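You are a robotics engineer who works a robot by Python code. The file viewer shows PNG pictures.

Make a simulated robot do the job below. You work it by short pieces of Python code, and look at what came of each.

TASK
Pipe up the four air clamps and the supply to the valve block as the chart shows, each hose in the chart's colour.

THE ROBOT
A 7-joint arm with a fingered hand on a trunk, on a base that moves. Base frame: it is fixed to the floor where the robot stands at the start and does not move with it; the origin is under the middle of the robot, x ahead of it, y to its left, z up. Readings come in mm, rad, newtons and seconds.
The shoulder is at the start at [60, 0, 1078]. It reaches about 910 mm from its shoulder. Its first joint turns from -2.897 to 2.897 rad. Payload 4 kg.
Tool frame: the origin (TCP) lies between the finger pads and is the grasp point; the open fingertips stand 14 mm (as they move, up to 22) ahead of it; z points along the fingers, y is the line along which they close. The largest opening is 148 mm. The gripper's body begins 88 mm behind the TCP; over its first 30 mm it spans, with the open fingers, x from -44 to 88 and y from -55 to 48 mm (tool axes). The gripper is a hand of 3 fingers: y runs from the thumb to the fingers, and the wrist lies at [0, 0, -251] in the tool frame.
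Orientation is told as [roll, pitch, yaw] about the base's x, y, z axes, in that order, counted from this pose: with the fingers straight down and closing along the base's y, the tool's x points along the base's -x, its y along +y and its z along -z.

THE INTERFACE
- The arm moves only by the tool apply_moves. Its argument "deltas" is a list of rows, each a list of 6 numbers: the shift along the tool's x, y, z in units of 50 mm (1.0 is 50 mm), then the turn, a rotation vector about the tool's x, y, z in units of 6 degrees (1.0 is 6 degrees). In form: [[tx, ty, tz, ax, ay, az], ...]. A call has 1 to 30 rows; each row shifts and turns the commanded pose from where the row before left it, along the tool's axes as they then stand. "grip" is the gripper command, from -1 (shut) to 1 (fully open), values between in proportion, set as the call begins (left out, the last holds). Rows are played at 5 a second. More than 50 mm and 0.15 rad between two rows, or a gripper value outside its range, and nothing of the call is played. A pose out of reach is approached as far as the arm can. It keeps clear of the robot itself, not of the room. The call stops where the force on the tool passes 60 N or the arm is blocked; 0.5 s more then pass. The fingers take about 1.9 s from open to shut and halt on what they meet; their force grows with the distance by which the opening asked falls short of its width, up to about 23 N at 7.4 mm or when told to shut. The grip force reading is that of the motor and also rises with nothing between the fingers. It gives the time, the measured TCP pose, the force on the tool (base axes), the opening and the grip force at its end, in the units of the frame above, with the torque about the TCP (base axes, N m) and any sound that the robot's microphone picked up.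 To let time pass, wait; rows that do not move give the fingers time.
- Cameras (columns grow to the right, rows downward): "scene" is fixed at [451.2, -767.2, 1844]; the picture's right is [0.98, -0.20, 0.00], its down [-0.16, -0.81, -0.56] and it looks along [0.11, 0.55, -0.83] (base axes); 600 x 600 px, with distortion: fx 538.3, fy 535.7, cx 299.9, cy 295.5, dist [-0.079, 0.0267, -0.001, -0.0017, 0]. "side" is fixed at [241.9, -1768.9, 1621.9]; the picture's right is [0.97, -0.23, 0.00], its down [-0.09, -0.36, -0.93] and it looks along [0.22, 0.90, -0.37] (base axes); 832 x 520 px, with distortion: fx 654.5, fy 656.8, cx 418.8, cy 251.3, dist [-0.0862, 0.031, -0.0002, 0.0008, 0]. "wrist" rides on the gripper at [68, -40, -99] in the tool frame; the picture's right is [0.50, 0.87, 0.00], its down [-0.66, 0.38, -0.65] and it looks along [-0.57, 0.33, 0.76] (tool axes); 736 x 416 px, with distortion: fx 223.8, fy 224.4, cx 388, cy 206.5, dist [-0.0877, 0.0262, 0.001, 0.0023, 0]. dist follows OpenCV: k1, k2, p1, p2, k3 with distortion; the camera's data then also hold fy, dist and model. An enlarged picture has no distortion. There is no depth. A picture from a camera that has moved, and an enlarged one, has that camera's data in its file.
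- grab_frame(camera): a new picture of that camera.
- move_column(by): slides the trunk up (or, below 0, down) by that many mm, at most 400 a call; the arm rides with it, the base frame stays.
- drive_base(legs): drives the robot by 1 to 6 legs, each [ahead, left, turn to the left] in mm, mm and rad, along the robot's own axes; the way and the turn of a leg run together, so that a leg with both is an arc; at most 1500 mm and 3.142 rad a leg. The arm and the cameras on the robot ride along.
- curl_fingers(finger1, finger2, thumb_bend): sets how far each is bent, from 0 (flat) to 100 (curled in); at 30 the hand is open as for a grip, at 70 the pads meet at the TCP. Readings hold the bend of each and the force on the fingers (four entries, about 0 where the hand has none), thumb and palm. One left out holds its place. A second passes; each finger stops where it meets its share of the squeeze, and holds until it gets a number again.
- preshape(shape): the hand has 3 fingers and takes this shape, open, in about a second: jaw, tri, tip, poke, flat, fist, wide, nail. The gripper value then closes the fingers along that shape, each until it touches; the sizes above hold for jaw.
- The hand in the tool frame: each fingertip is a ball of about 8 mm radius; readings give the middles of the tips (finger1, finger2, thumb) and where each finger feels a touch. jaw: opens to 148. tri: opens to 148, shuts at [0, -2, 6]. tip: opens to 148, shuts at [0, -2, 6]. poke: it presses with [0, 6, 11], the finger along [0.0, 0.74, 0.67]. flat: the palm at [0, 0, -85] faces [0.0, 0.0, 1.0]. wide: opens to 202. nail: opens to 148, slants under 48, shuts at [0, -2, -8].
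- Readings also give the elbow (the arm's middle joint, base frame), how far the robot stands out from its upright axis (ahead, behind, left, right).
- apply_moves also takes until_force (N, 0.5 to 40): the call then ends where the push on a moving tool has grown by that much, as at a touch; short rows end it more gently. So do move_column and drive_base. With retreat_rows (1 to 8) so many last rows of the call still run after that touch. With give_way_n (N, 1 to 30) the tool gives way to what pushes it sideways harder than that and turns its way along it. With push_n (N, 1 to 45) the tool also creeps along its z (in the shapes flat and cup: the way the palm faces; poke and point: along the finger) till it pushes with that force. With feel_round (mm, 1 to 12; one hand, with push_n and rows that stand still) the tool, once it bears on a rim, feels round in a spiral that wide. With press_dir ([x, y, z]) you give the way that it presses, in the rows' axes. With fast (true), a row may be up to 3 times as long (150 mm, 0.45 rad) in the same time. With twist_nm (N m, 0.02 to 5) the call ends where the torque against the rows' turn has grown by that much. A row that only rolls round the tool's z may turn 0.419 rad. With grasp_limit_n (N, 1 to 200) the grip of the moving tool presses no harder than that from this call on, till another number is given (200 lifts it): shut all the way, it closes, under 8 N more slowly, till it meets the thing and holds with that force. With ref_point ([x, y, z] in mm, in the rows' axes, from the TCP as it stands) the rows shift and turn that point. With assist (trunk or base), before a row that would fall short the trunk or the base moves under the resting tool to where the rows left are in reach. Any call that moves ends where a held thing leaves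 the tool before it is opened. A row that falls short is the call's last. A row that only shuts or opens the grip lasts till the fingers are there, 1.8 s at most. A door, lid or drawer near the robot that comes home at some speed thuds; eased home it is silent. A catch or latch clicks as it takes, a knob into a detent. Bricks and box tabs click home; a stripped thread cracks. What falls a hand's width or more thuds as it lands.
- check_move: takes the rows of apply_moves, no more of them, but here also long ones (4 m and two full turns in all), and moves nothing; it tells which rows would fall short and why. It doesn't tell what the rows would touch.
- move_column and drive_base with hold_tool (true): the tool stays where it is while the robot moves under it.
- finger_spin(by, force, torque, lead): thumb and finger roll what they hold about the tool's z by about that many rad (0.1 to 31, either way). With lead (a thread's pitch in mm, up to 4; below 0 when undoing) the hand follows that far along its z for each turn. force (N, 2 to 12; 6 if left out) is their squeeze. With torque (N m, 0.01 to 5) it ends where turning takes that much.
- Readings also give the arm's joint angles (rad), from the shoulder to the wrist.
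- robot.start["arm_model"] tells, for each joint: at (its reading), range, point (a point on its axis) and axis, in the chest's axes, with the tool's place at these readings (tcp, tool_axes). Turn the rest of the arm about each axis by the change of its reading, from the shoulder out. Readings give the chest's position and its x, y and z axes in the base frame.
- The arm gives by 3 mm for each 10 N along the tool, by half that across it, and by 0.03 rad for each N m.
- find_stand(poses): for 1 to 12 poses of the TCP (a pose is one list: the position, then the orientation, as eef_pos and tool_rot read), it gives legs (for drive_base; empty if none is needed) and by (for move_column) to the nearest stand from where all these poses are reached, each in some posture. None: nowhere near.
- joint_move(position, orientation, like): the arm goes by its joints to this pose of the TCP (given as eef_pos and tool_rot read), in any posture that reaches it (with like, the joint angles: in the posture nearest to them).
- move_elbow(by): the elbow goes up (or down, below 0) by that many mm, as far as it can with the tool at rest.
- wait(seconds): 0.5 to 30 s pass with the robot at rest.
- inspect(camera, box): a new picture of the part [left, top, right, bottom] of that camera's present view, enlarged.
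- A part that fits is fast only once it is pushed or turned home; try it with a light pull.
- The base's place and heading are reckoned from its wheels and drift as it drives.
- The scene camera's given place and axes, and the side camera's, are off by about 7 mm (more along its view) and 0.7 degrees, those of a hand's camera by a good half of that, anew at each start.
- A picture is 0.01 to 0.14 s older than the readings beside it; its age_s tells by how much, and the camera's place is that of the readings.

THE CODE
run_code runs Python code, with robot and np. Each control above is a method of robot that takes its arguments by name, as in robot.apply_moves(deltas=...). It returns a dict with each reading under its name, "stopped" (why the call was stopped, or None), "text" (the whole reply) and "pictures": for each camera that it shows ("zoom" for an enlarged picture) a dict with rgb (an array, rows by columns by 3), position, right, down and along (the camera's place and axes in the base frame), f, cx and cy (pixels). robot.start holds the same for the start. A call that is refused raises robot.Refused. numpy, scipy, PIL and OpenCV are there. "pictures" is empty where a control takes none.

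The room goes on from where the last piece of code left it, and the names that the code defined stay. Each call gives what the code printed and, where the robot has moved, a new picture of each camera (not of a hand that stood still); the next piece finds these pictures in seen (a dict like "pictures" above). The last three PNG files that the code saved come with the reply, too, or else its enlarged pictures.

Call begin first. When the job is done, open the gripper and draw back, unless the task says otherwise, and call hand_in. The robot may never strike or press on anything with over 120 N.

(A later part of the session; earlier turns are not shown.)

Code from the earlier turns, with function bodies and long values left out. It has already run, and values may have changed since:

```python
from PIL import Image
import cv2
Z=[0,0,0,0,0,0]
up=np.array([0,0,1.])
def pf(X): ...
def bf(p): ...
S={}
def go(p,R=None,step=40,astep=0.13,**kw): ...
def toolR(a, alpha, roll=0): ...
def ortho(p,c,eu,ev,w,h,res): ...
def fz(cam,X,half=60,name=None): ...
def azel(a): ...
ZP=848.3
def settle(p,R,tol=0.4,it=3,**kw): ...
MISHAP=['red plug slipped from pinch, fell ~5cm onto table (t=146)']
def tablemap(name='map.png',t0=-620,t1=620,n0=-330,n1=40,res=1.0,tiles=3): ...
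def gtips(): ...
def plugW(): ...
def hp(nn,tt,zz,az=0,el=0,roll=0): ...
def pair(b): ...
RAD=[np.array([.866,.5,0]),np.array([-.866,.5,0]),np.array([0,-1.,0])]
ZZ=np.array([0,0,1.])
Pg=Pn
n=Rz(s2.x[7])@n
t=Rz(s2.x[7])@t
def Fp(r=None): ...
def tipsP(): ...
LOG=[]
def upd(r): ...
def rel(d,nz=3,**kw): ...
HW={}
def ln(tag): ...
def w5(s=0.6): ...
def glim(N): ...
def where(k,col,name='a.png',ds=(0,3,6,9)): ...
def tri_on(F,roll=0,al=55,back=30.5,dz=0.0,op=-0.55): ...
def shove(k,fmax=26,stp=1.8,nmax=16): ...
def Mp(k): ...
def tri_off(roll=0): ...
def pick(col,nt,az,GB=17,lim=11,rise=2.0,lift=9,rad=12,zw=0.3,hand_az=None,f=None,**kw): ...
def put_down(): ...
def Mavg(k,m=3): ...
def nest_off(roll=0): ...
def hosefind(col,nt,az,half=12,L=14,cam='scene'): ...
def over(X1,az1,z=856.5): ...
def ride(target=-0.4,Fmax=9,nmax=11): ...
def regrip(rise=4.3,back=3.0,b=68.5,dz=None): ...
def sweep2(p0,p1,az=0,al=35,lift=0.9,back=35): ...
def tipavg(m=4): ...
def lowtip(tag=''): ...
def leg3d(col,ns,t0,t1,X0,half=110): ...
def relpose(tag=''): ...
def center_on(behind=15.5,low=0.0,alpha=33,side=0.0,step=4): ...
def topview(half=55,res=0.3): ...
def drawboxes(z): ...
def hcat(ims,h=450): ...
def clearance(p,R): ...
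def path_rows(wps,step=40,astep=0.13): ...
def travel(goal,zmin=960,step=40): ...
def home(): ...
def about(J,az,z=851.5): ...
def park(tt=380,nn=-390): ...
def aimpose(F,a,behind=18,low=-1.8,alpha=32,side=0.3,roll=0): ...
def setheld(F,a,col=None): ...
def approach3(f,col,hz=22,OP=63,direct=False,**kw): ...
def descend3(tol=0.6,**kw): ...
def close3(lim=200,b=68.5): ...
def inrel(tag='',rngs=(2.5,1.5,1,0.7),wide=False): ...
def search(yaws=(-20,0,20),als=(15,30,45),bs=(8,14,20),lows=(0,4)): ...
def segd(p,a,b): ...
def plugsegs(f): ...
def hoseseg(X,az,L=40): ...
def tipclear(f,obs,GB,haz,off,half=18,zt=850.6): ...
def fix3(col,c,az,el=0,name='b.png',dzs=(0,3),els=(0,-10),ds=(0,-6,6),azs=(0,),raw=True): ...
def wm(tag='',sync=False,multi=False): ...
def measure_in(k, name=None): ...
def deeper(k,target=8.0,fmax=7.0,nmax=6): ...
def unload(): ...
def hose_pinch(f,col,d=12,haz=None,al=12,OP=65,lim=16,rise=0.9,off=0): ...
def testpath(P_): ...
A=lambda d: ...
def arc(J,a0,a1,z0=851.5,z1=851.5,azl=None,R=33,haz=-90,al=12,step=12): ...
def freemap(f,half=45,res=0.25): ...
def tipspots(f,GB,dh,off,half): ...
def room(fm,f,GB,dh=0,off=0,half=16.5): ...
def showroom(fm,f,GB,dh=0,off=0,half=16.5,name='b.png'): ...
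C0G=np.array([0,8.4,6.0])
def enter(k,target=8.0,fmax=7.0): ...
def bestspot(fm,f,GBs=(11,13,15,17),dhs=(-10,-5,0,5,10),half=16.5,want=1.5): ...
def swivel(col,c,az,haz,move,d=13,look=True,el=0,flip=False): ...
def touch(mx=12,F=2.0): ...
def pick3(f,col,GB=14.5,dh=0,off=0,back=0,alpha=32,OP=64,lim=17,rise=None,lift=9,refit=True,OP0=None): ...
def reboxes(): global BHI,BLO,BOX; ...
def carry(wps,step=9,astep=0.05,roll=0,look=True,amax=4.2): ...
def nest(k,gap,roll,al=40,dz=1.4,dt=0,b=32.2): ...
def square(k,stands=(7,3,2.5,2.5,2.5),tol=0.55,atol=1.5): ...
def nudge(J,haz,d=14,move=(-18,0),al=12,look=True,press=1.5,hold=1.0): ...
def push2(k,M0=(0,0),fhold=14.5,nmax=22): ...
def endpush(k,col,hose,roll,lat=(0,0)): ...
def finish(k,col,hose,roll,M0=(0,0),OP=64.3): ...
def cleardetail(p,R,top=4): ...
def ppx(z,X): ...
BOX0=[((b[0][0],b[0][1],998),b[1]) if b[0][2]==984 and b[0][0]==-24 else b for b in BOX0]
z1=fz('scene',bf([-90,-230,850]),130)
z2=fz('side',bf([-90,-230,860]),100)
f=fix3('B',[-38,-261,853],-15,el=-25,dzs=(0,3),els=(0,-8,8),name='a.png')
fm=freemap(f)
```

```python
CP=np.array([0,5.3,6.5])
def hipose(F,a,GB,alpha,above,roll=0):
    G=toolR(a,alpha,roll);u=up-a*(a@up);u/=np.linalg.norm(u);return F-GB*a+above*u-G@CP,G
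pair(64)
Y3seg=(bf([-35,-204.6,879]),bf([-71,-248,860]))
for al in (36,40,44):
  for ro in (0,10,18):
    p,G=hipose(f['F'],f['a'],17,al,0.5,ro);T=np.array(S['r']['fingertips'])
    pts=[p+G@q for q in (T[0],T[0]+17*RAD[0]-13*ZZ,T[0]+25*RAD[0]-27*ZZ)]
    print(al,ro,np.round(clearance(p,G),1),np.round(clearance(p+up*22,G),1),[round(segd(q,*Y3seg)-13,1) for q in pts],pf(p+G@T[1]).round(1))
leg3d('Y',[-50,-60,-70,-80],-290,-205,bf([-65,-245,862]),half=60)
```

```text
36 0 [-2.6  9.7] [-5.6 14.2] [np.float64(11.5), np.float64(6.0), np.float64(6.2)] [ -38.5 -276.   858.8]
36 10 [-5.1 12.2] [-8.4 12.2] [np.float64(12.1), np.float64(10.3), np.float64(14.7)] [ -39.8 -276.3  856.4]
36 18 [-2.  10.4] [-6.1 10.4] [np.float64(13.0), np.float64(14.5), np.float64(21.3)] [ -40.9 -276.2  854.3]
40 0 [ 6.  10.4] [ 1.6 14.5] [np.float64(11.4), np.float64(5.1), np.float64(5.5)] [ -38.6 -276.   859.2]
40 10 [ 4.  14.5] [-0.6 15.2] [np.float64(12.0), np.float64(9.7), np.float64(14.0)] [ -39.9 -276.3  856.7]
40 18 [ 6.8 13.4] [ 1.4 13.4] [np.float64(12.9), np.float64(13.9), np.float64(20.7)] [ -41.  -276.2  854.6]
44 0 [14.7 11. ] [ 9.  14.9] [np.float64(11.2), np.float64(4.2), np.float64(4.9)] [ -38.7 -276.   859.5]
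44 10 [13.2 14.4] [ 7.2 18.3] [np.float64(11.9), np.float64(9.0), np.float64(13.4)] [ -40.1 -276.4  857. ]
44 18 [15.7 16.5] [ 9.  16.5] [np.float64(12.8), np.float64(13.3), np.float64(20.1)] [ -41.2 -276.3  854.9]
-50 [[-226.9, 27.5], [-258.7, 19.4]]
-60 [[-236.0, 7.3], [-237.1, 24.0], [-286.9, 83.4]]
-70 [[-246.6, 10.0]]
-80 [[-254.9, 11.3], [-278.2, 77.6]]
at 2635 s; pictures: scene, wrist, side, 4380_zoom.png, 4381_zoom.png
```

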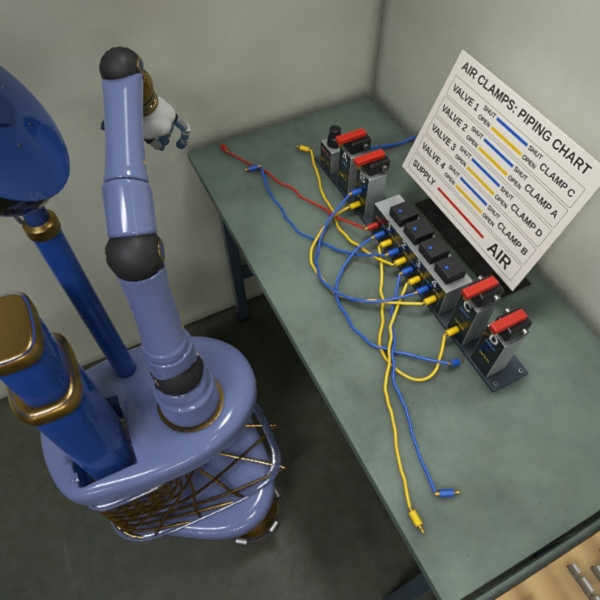

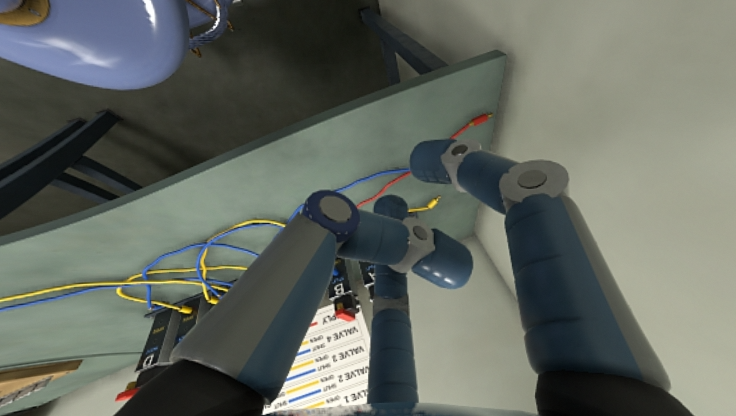

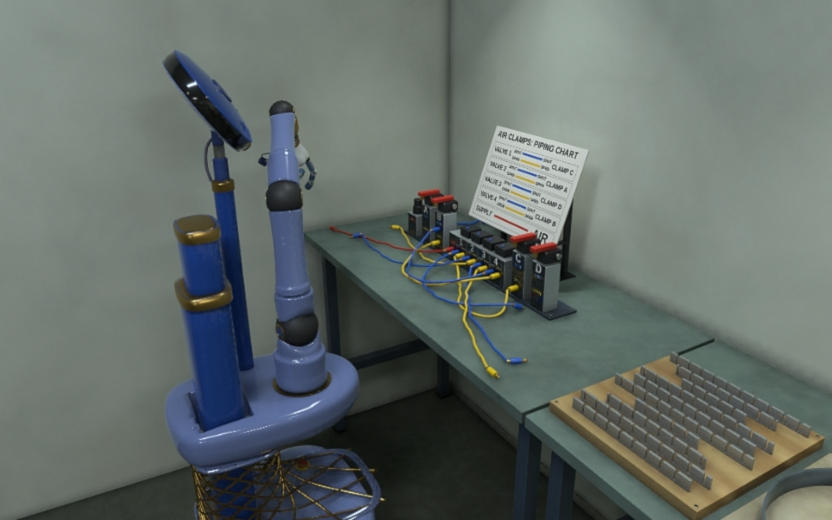

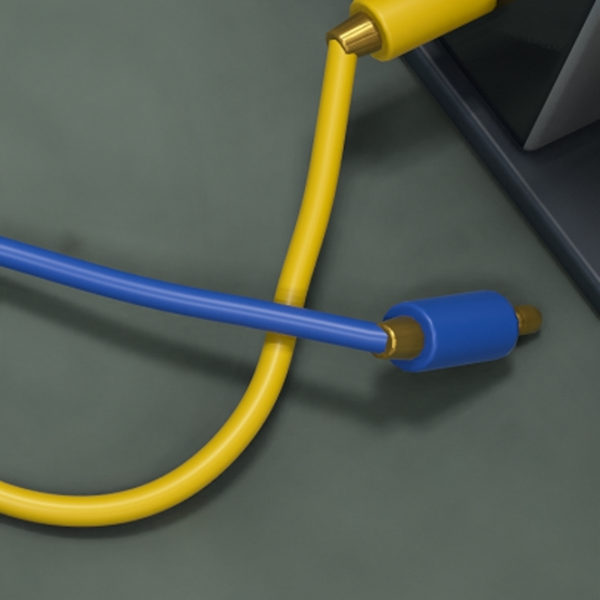

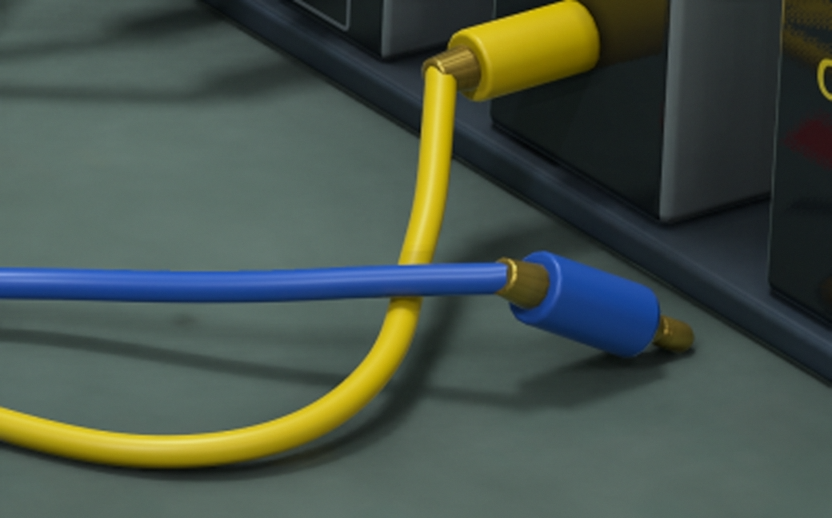

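```python
glim(17);pair(64);p,G=hipose(f['F'],f['a'],17,44,0.5,6)
travel((p-22*G[:,2],G));w5(0.5);setheld(f['F'],f['a'],'B');o=inrel('above',rngs=(3,2,1.2,0.8));F2,a2=plugW();print(pf(F2).round(1),np.degrees(azel(a2)).round(1),clearance(S['p'],S['R']))
Image.fromarray(hcat([S['ov'],S['ov2']],400)).save('a.png')
```

```text
above inl 81 [29, 55, 0] behind 33.7 side 1.8 low 16.2 yaw 0.5 alpha 44.1
[ -26.6 -260.2  849.3] [ -2.5 -28.2] [np.float64(12.808426196371158), np.float64(20.73851093910363)]
at 2643 s; pictures: scene, wrist, side, a.png
```

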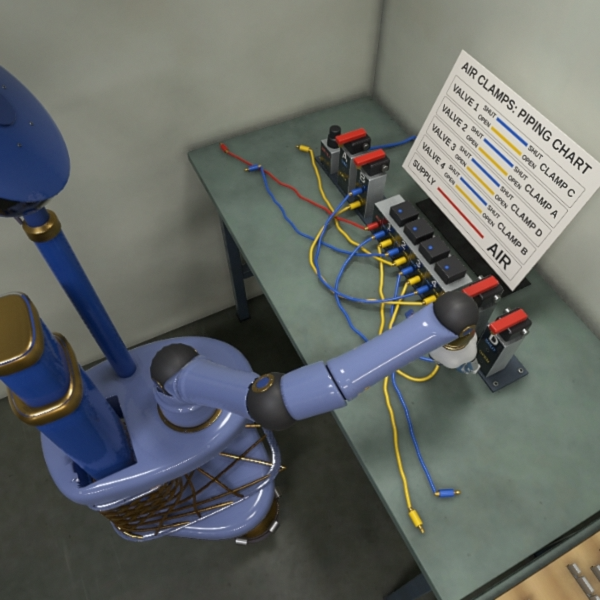

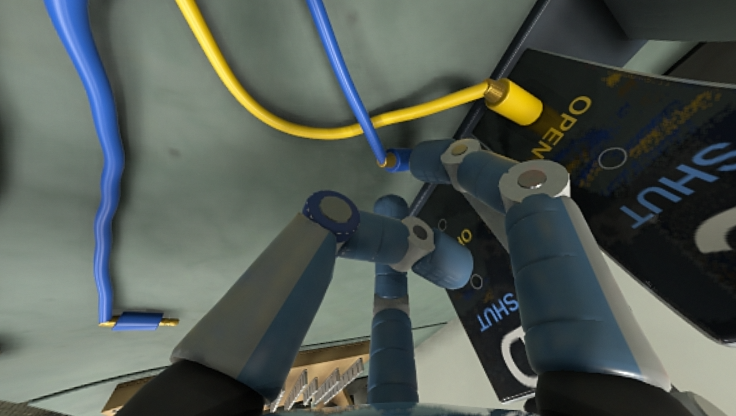

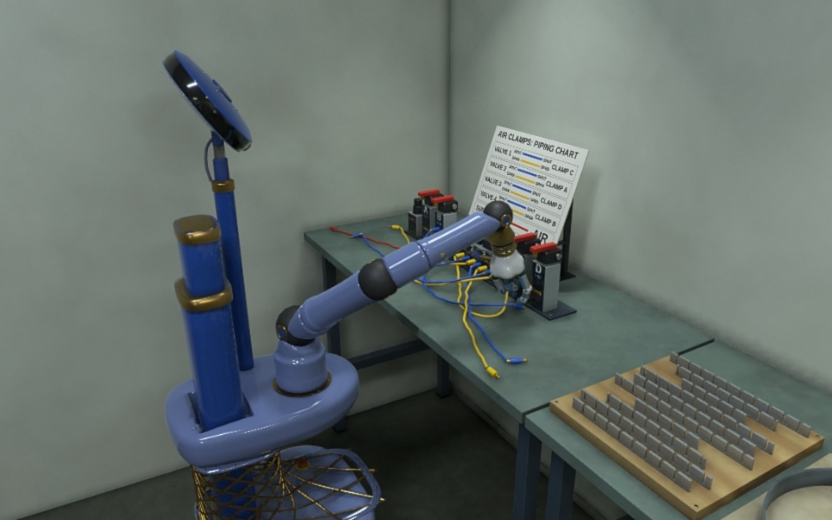

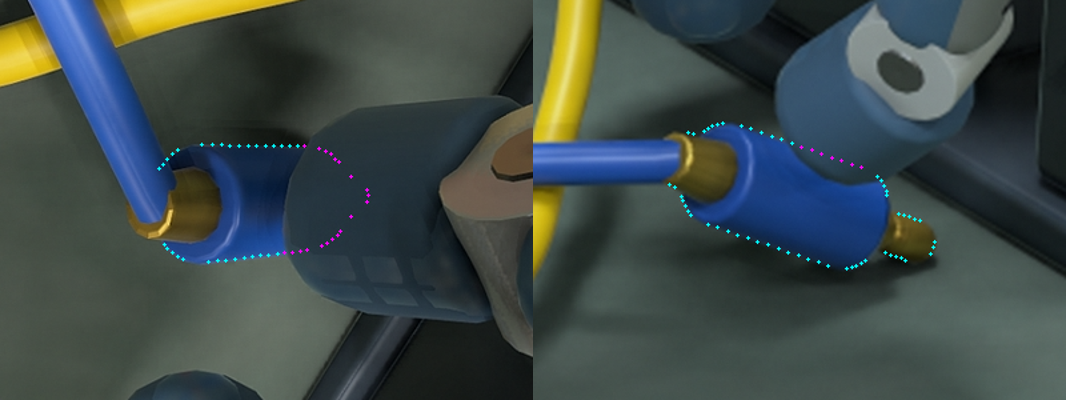

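```python
def closehi(F,a,GB,b=68.5):
    setheld(F,a);r=pair(b);g=gtips();print('bend',r['bend'][:2],'ff',r['finger forces'][:2],'gap %.1f'%np.linalg.norm(g[0]-g[1]),'F',Fp().round(1))
    if min(r['finger forces'][:2])<1.5: raise RuntimeError('no hold')
    S['holding']=True;HW.clear();wm('held',multi=True,sync=True)
p,G=hipose(F2+up*0.5,a2,17,44,0.5,6)
r=upd(robot.apply_moves(deltas=path_rows([(p,G)],step=2.5)+[Z],until_force=2.0));print(r['stopped']);settle(p,G,tol=0.6,it=2);w5(0.5);setheld(F2,a2)
o=inrel('down');F3,a3=plugW();print(pf(F3).round(1),np.degrees(azel(a3)).round(1),Fp().round(1),tipsP().round(1))
Image.fromarray(hcat([S['ov'],S['ov2']],400)).save('a.png')
```

```text
None
   down inl 63 [36, 34, 0] behind 18.0 side 0.3 low 0.1 yaw -0.2 alpha 44.1
[ -25.5 -260.6  849.9] [ -2.3 -28.1] [ 0.  -0.1  0. ] [ -36.7 -260.3  859.3]
at 2647 s; pictures: scene, wrist, side, a.png
```

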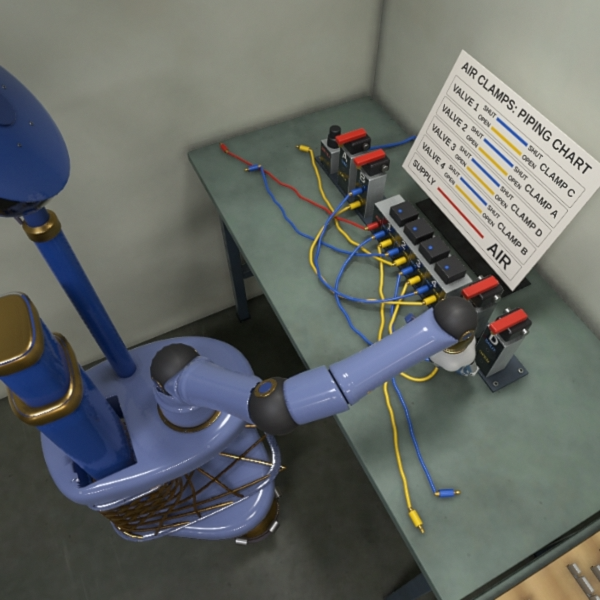

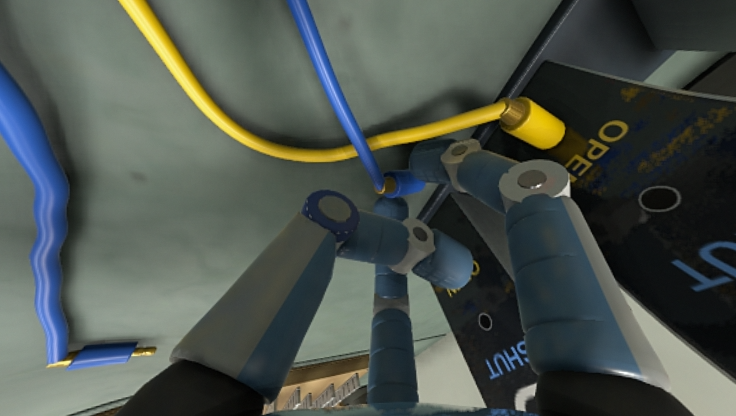

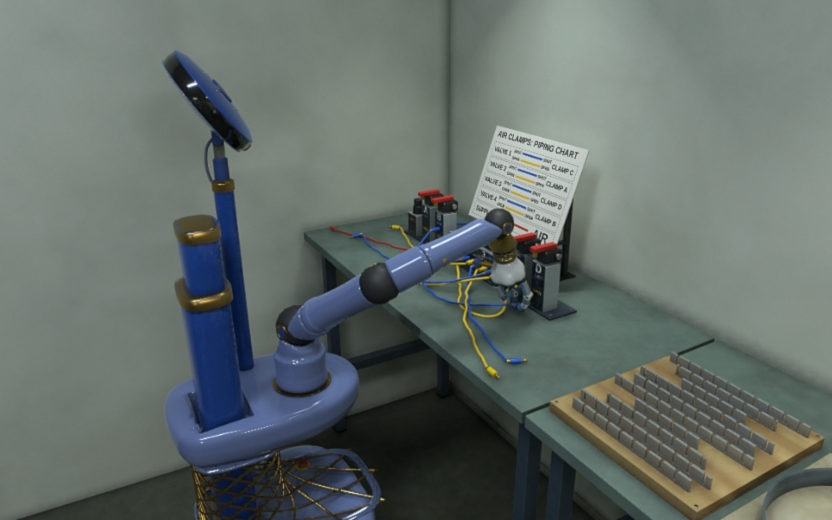

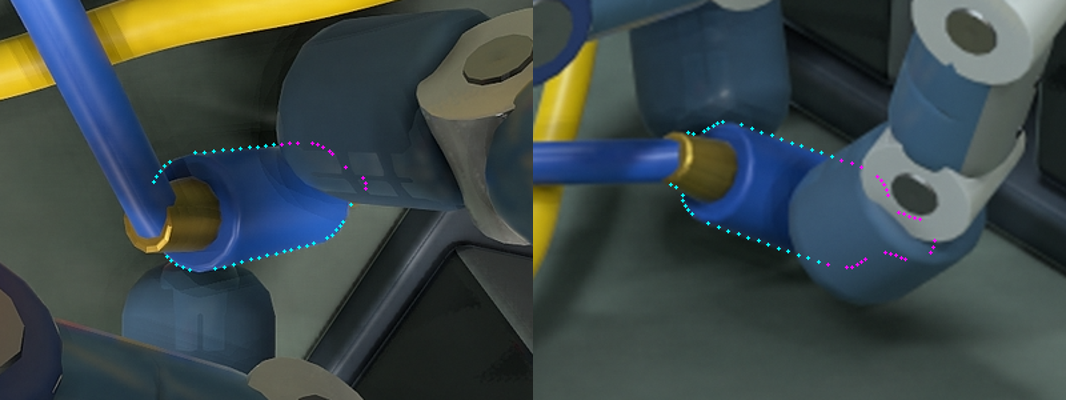

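```python
closehi(F3,a3,17)
rel(up*10-n*12,step=4,nz=1);wm('lift',multi=True,sync=True)
F,a=plugW();r=go(*hp(-55,-258,885,0,-12,3),step=6,astep=0.04);wm('mid',sync=True)
r=go(*hp(-58,-250,900,0,0,0),step=6,astep=0.04);wm('level',sync=True);print(clearance(S['p'],S['R']))
```

```text
bend [66.0, 67.0] ff [6.3, 6.2] gap 23.8 F [ 0.2 -0.3  0.2]
held behind 16.2 above 2.4 yaw -5.6 alpha 37.3 inl 29 c [0. 6. 7.] gap 23.8 ff [6.3, 6.2] F [ 0.2 -0.3  0.2]
lift behind 16.8 above 3.0 yaw -7.6 alpha 39.9 inl 27 c [0. 6. 7.] gap 23.1 ff [6.1, 6.2] F [-0.3 -1.7 -0.2]
mid behind 18.0 above 3.4 yaw -7.2 alpha 38.4 inl 24 c [0. 6. 7.] gap 23.1 ff [5.9, 6.1] F [0.2 0.2 0.4]
level behind 17.5 above 3.3 yaw -7.7 alpha 38.9 inl 24 c [0. 6. 8.] gap 24.2 ff [5.8, 6.2] F [ 0.5 -0.9  1.5]
[np.float64(76.72209287881758), np.float64(48.75127051965826)]
at 2653 s; pictures: scene, wrist, side, 4408_zoom.png, 4411_zoom.png, 4414_zoom.png
```

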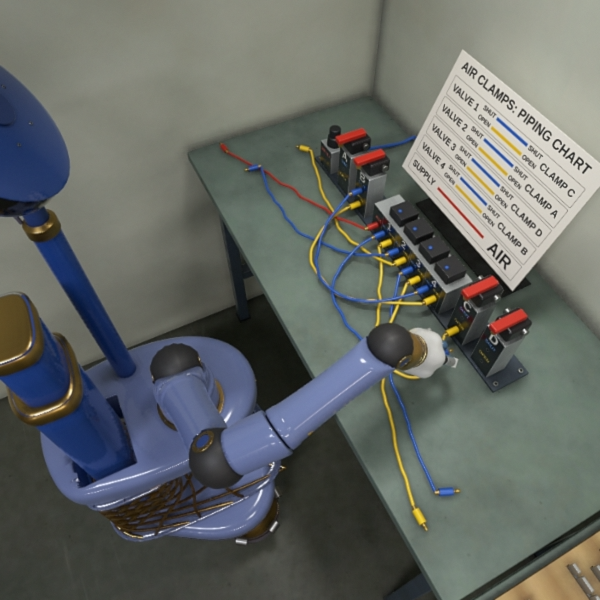

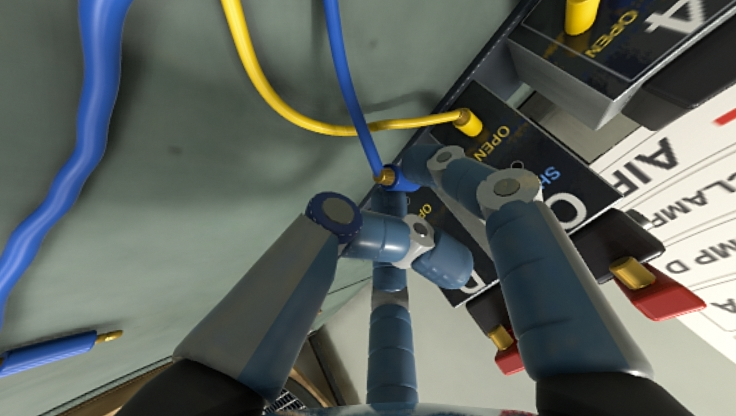

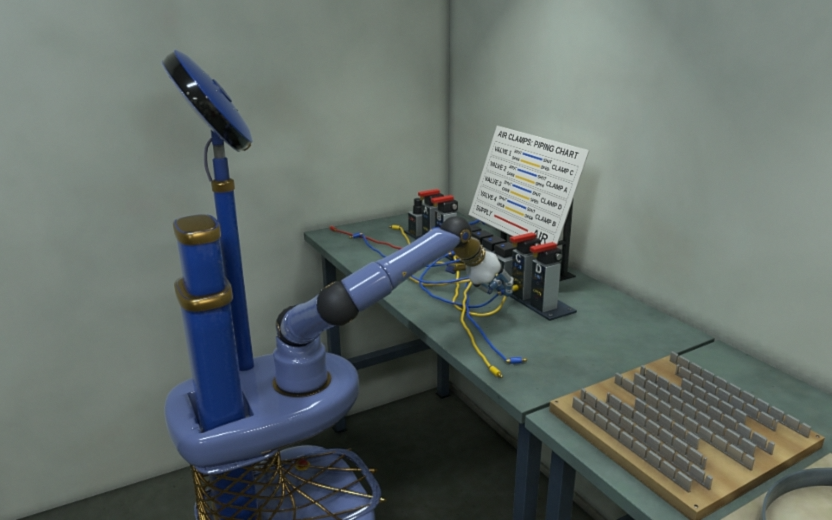

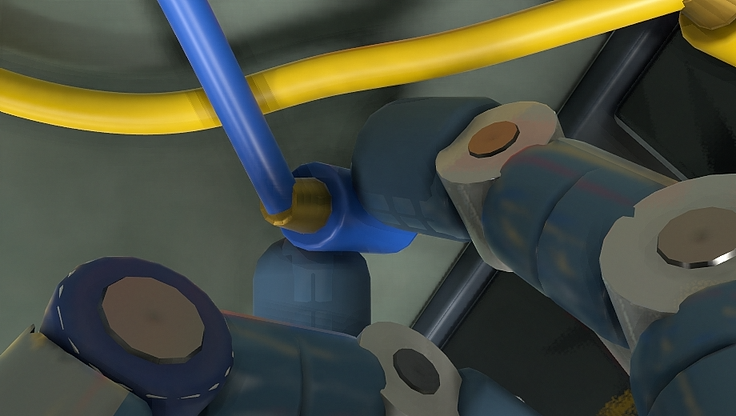

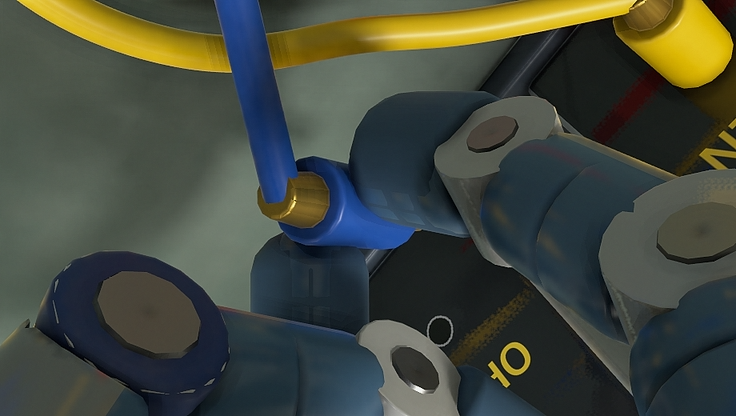

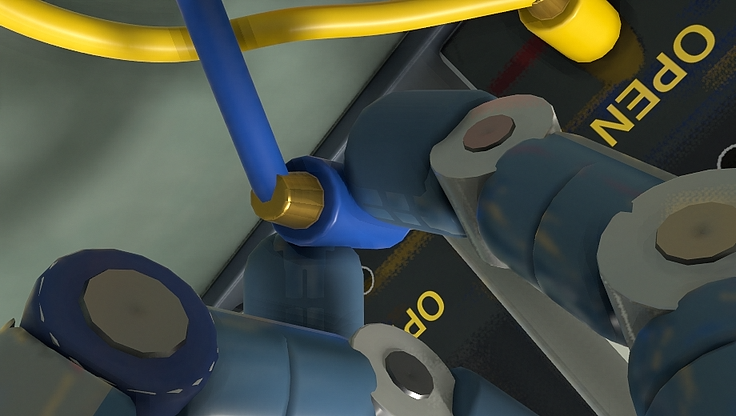

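```python
carry([(-45,-215,922,0),(-24,-204.6,924.2,0)],amax=4.8,step=10)
dep=enter('CS')
```

```text
[-45, -215, 922, 0] behind 16.7 above 3.2 yaw -8.2 alpha 40.0 inl 25 c [0. 6. 8.] gap 24.2 ff [5.8, 6.0] F [ 0.3 -1.1  0.8]
[-24, -205, 924, 0] behind 15.7 above 2.5 yaw -9.2 alpha 36.9 inl 27 c [1. 6. 8.] gap 23.5 ff [5.9, 5.9] F [ 0.2  0.8 -1. ]
held F [ -24.8 -205.3  924.6] az/el [-1.4  1.4] [30, 26, 18] 63 0.17
   tip [ -10.8 -205.6  925. ] yaw/alpha [-9.5 38.4] pinch behind 15.9 side 0.5 above 2.6 woff [0. 0. 0.]
   err [-10.8  -1.    1.4]
held F [ -16.5 -204.   924.2] az/el [-0.1  0.9] [31, 27, 16] 61 0.14
   tip [  -2.5 -204.1  924.5] yaw/alpha [-9.5 37.8] pinch behind 14.6 side -0.2 above 3.2 woff [0. 0. 0.]
   err [-2.5  0.5  0.9]
held F [ -16.8 -204.4  924.1] az/el [-0.   0.8] [31, 27, 16] 60 0.13
   tip [  -2.8 -204.4  924.3] yaw/alpha [-9.4 38. ] pinch behind 14.2 side 0.1 above 3.3 woff [0. 0. 0.]
   err [-2.8  0.2  0.8]
held F [ -16.9 -204.8  923.7] az/el [0.  0.8] [33, 29, 16] 64 0.15
   tip [  -3.  -204.8  923.9] yaw/alpha [-9.4 37.9] pinch behind 14.2 side 0.1 above 3.2 woff [0. 0. 0.]
   err [-3.  -0.3  0.4]
   depth 1.0 az -0.4 el -0.7 inl 2 F [ 0.4  0.4 -0.5] ff [0.0, 0.0] tips [[-29.0, 9.0, 4.0], [-27.0, -10.0, 4.0]]
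at 2661 s; pictures: scene, wrist, side, 4449_zoom.png, 4450_zoom.png, 4451_zoom.png
```

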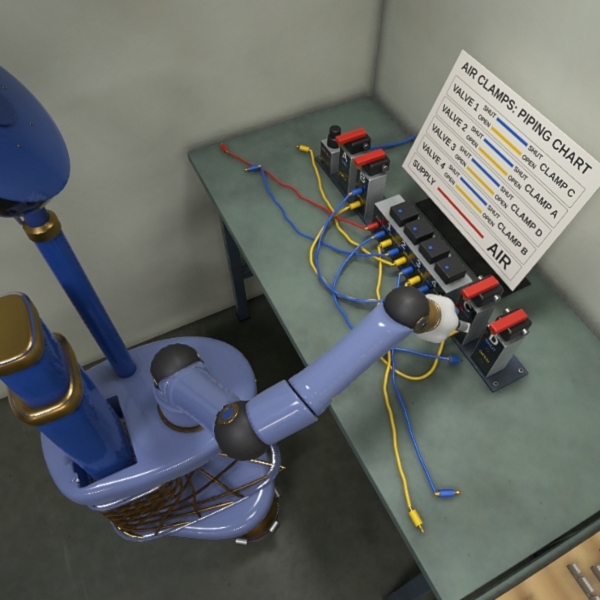

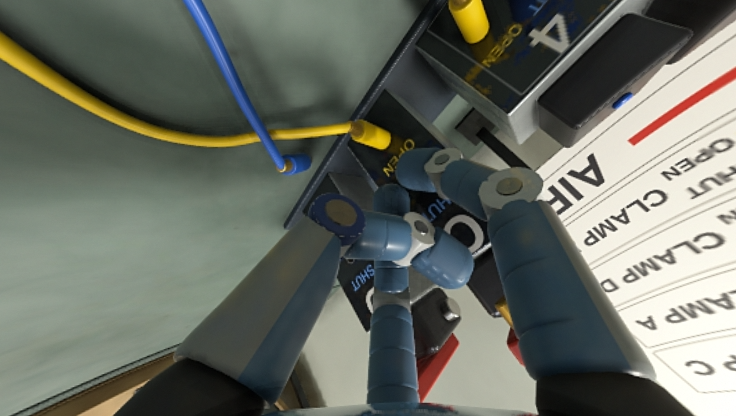

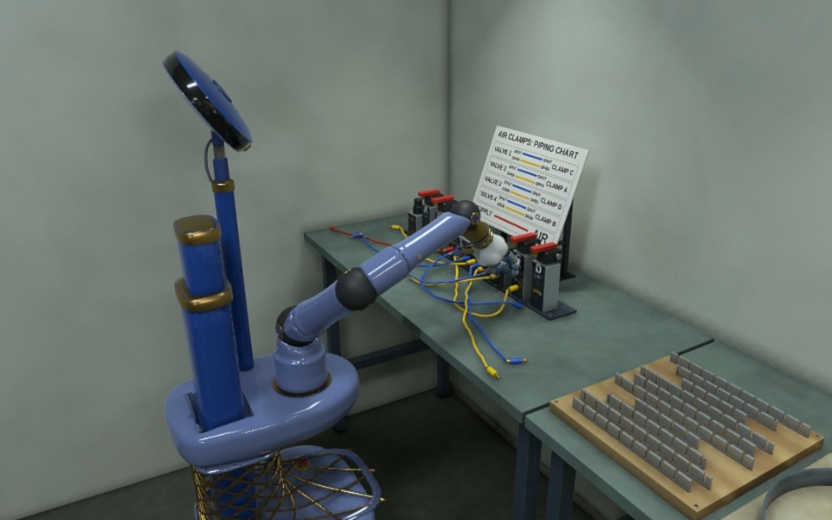

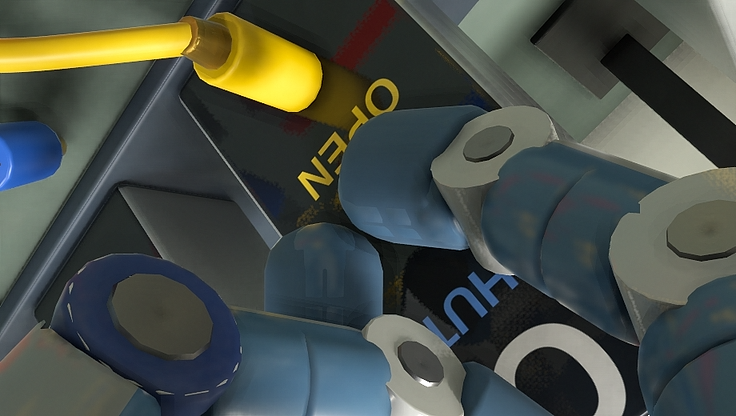

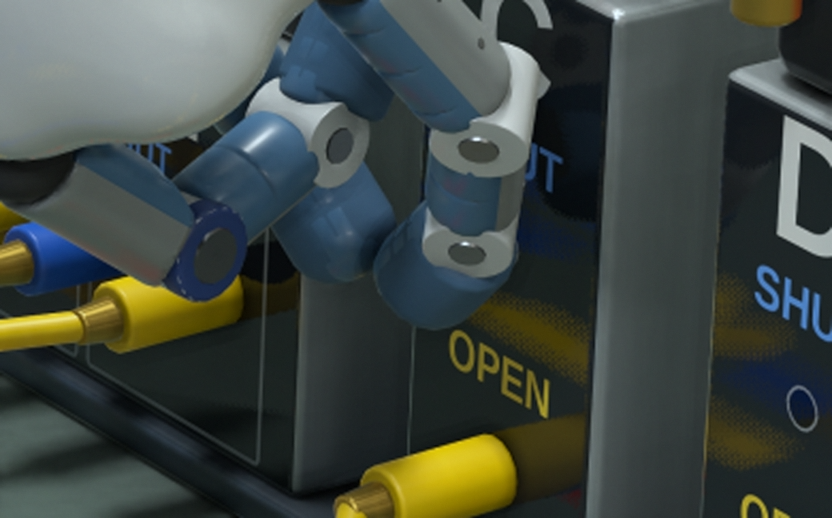

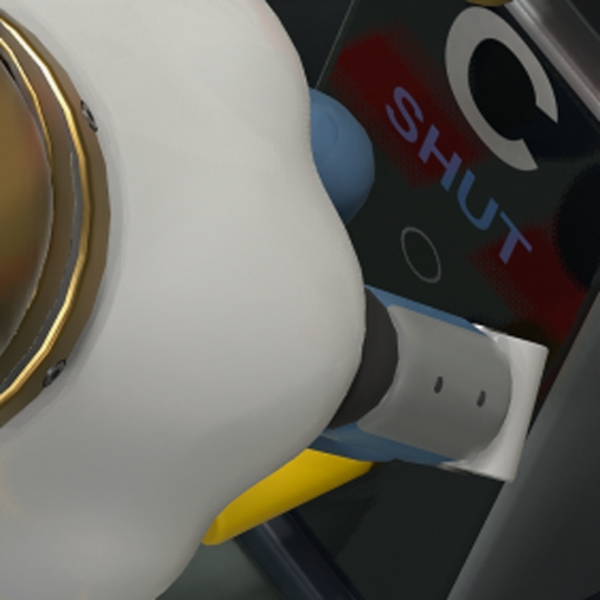

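```python
MISHAP.append('same blue plug slipped a second time at the mouth of C SHUT and fell ~7 cm onto the table')
S['holding']=False;rel(-n*45,step=15,nz=0);pair(63);glim(200);park();tablemap()
ims=[]
for cam in ('scene','side'):
    row=[]
    for k in ('CS','DS','DO'):
        z=fz(cam,Pg[k],50 if cam=='scene' else 40);im,X=ortho(z,Pg[k],-t,-up,20,20,0.05)
        im=np.clip(im.astype(float)*2,0,255).astype(np.uint8).copy()
        for th in np.linspace(0,2*np.pi,36): cv2.circle(im,(int(200+86*np.cos(th)),int(200+86*np.sin(th))),1,(0,255,255),-1)
        row.append(im)
    ims.append(np.hstack(row))
Image.fromarray(np.vstack(ims)).save('a.png');print(LOG[-6:])
```

```text
[(2069.9, 'snap'), (2205.5, 'snap'), (2266.7, 'snap'), (2405.9, 'snap'), (2462.1, 'snap'), (2559.6, 'snap')]
at 2668 s; pictures: scene, wrist, side, map.png, a.png
```

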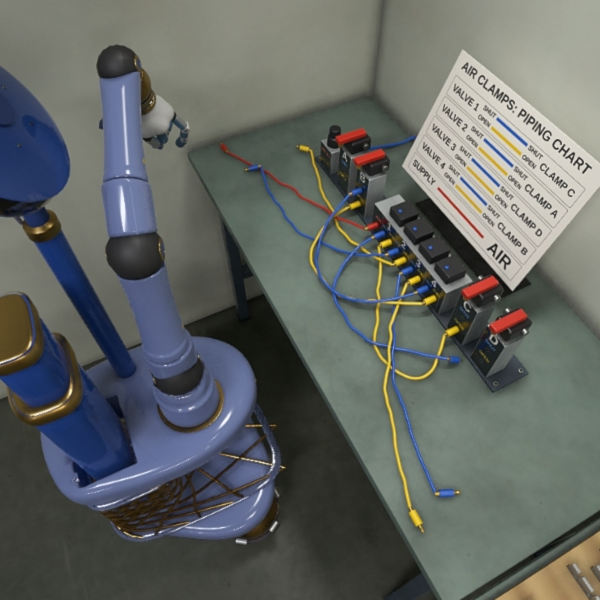

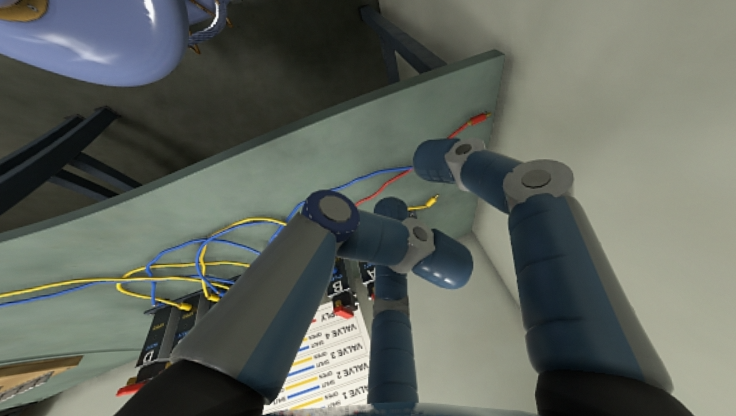

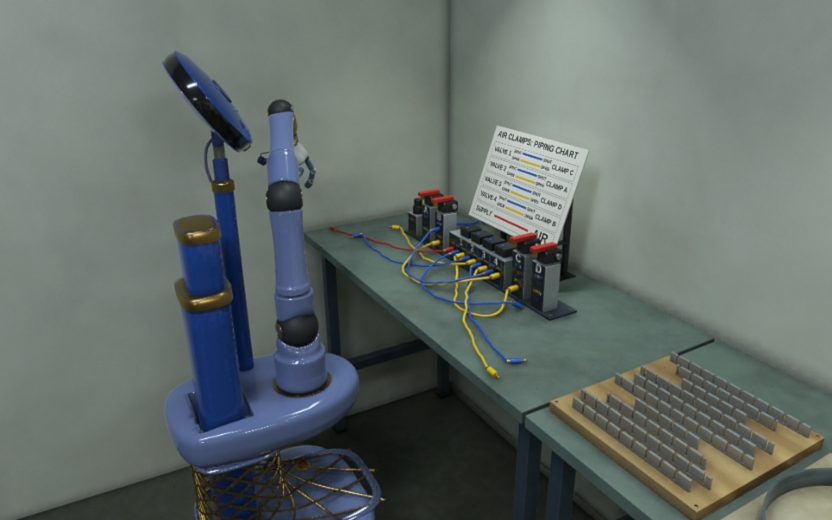

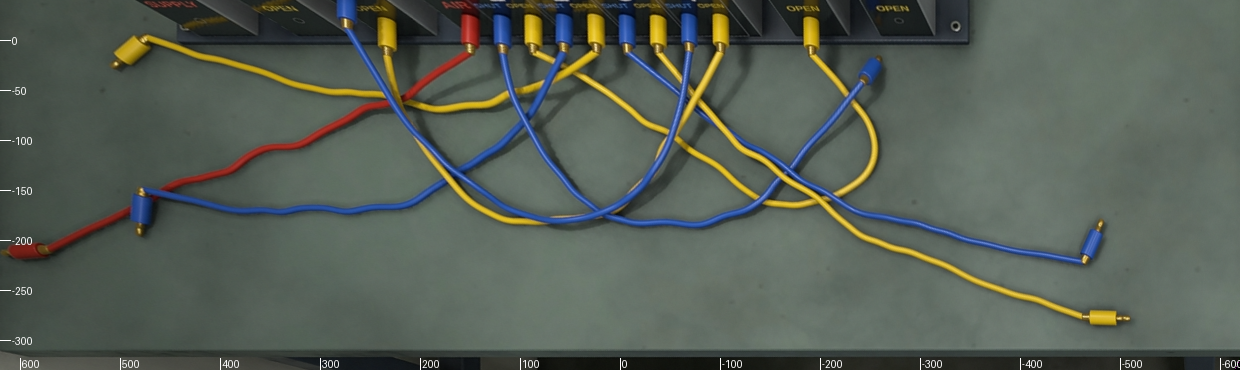

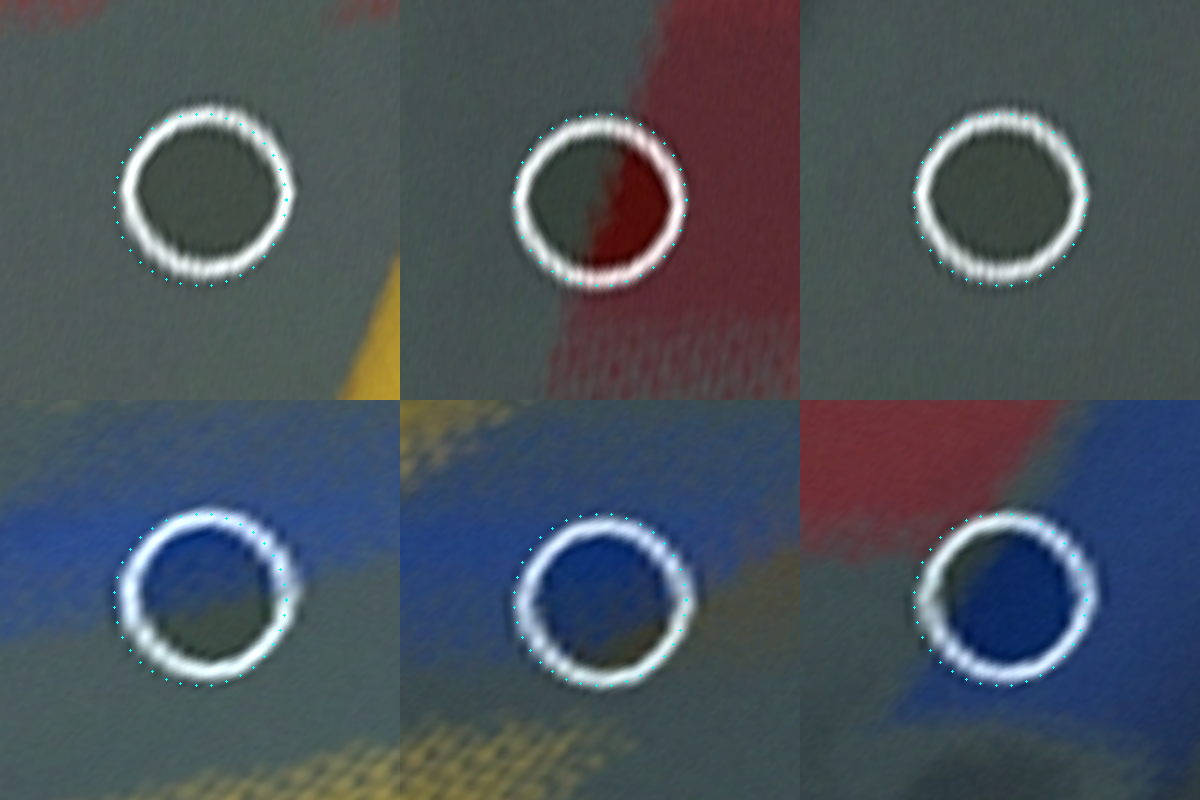

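```python
Pg['CS']=Pg['CS']-0.35*t+0.35*up;Pg['DO']=Pg['DO']-0.2*t+0.2*up
f=fix3('B',[-40,-254,855],-25,el=-35,dzs=(0,3),els=(0,-8,8),name='a.png');pair(64)
Y3seg=(bf([-35,-204.6,879]),bf([-71,-240,862]))
for al in (44,50,54):
  for ro in (0,10,18):
    p,G=hipose(f['F'],f['a'],17,al,-2,ro);T=np.array(S['r']['fingertips'])
    pts=[p+G@q for q in (T[0],T[0]+17*RAD[0]-13*ZZ,T[0]+25*RAD[0]-27*ZZ)]
    print(al,ro,np.round(clearance(p,G),1),np.round(clearance(p-22*G[:,2],G),1),[round(float(segd(q,*Y3seg))-13,1) for q in pts],pf(p+G@T[1]).round(1))
leg3d('Y',[-50,-60,-70,-80],-290,-205,bf([-65,-245,862]),half=60)
```

```text
fix3 F [ -26.8 -257.   849.9] az/el [-13.4 -32.7] [57, 65] 117 0.05
   centre [ -37.5 -254.5  856.9]
44 0 [8.4 7. ] [ 8.3 10.2] [14.5, 9.0, 7.8] [ -40.9 -271.2  858.2]
44 10 [6.8 6.8] [ 6.7 11.7] [15.2, 13.1, 15.8] [ -42.6 -271.2  855.6]
44 18 [9.4 6.1] [ 9.4 11.8] [16.2, 17.1, 22.3] [ -43.8 -270.8  853.6]
50 0 [18.9  6.4] [18.9  9.9] [14.2, 7.4, 5.9] [ -41.  -271.2  858.7]
50 10 [20.5 10.6] [20.7 17.6] [15.0, 11.7, 14.2] [ -42.7 -271.2  856.1]
50 18 [22.4 10.5] [22.6 18.2] [15.9, 15.9, 20.8] [ -44.  -270.8  854.1]
54 0 [26.4  6.1] [26.6 10. ] [14.0, 6.3, 4.8] [ -41.1 -271.2  859. ]
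54 10 [29.7 10.3] [29.9 17.3] [14.8, 10.8, 13.2] [ -42.8 -271.2  856.5]
54 18 [31.2 13.5] [31.4 22.5] [15.8, 15.0, 19.7] [ -44.1 -270.9  854.4]
-50 [[-223.4, 27.1], [-251.7, 24.0]]
-60 [[-232.5, 26.5], [-284.9, 82.5]]
-70 [[-239.4, 13.3], [-266.3, 68.2], [-264.8, 65.8]]
-80 [[-247.7, 12.6], [-271.2, 78.7]]
at 2669 s; pictures: scene, wrist, side, a.png
```

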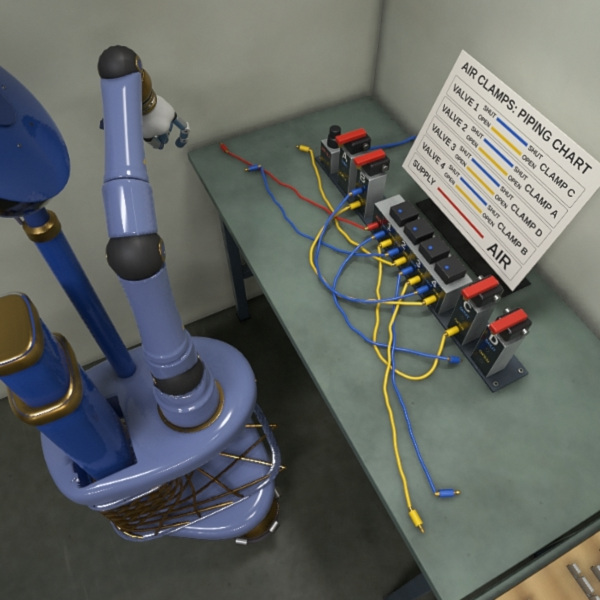

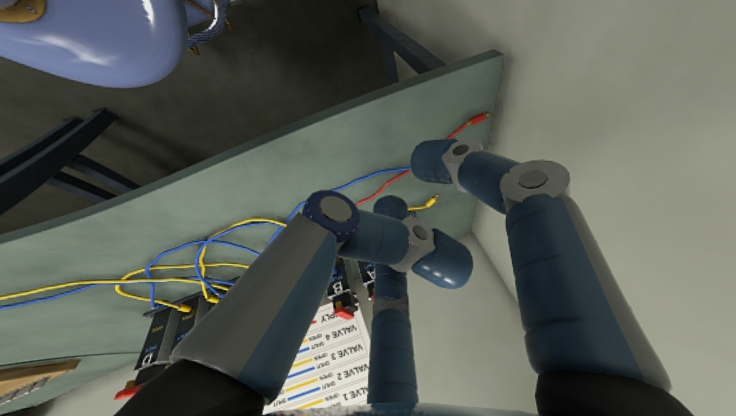

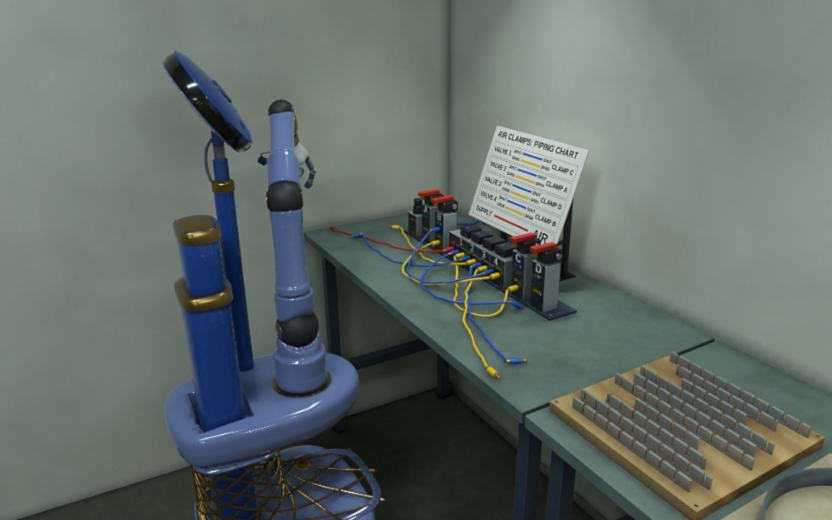

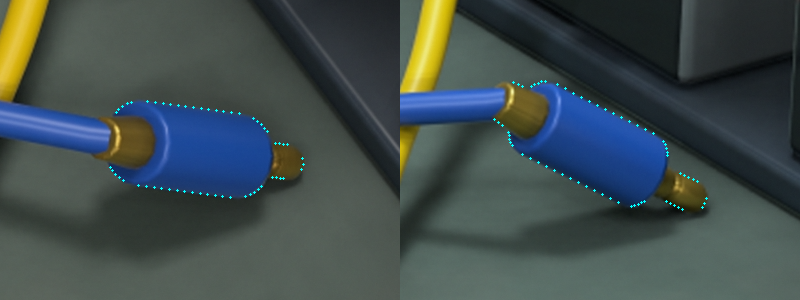

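```python
glim(17);pair(64);p,G=hipose(f['F'],f['a'],18,47,-2.5,6)
travel((p-22*G[:,2],G));w5(0.5);setheld(f['F'],f['a'],'B');o=inrel('above',rngs=(3,2,1.2,0.8));F2,a2=plugW();print(pf(F2).round(1),np.degrees(azel(a2)).round(1))
assert o['inl']>40 and np.linalg.norm(F2-f['F'])<4
p,G=hipose(F2+up*0.5,a2,18,47,-2.5,6)
r=upd(robot.apply_moves(deltas=path_rows([(p,G)],step=2.5)+[Z],until_force=2.0));print(r['stopped']);settle(p,G,tol=0.6,it=2);w5(0.5);setheld(F2,a2)
o=inrel('down');F3,a3=plugW();print(pf(F3).round(1),np.degrees(azel(a3)).round(1),Fp().round(1),tipsP().round(1))
Image.fromarray(hcat([S['ov'],S['ov2']],400)).save('a.png')
```

```text
above inl 101 [34, 55, 19] behind 35.2 side -1.6 low 13.9 yaw -0.1 alpha 47.0
[ -25.6 -256.6  850.3] [-13.5 -32.7]
None
   down inl 62 [36, 29, 6] behind 18.8 side 0.1 low -3.2 yaw 0.3 alpha 46.5
[ -26.3 -257.5  851. ] [-13. -32.] [-0.1 -0.1 -0.3] [ -38.4 -254.8  858.6]
at 2681 s; pictures: scene, wrist, side, a.png
```

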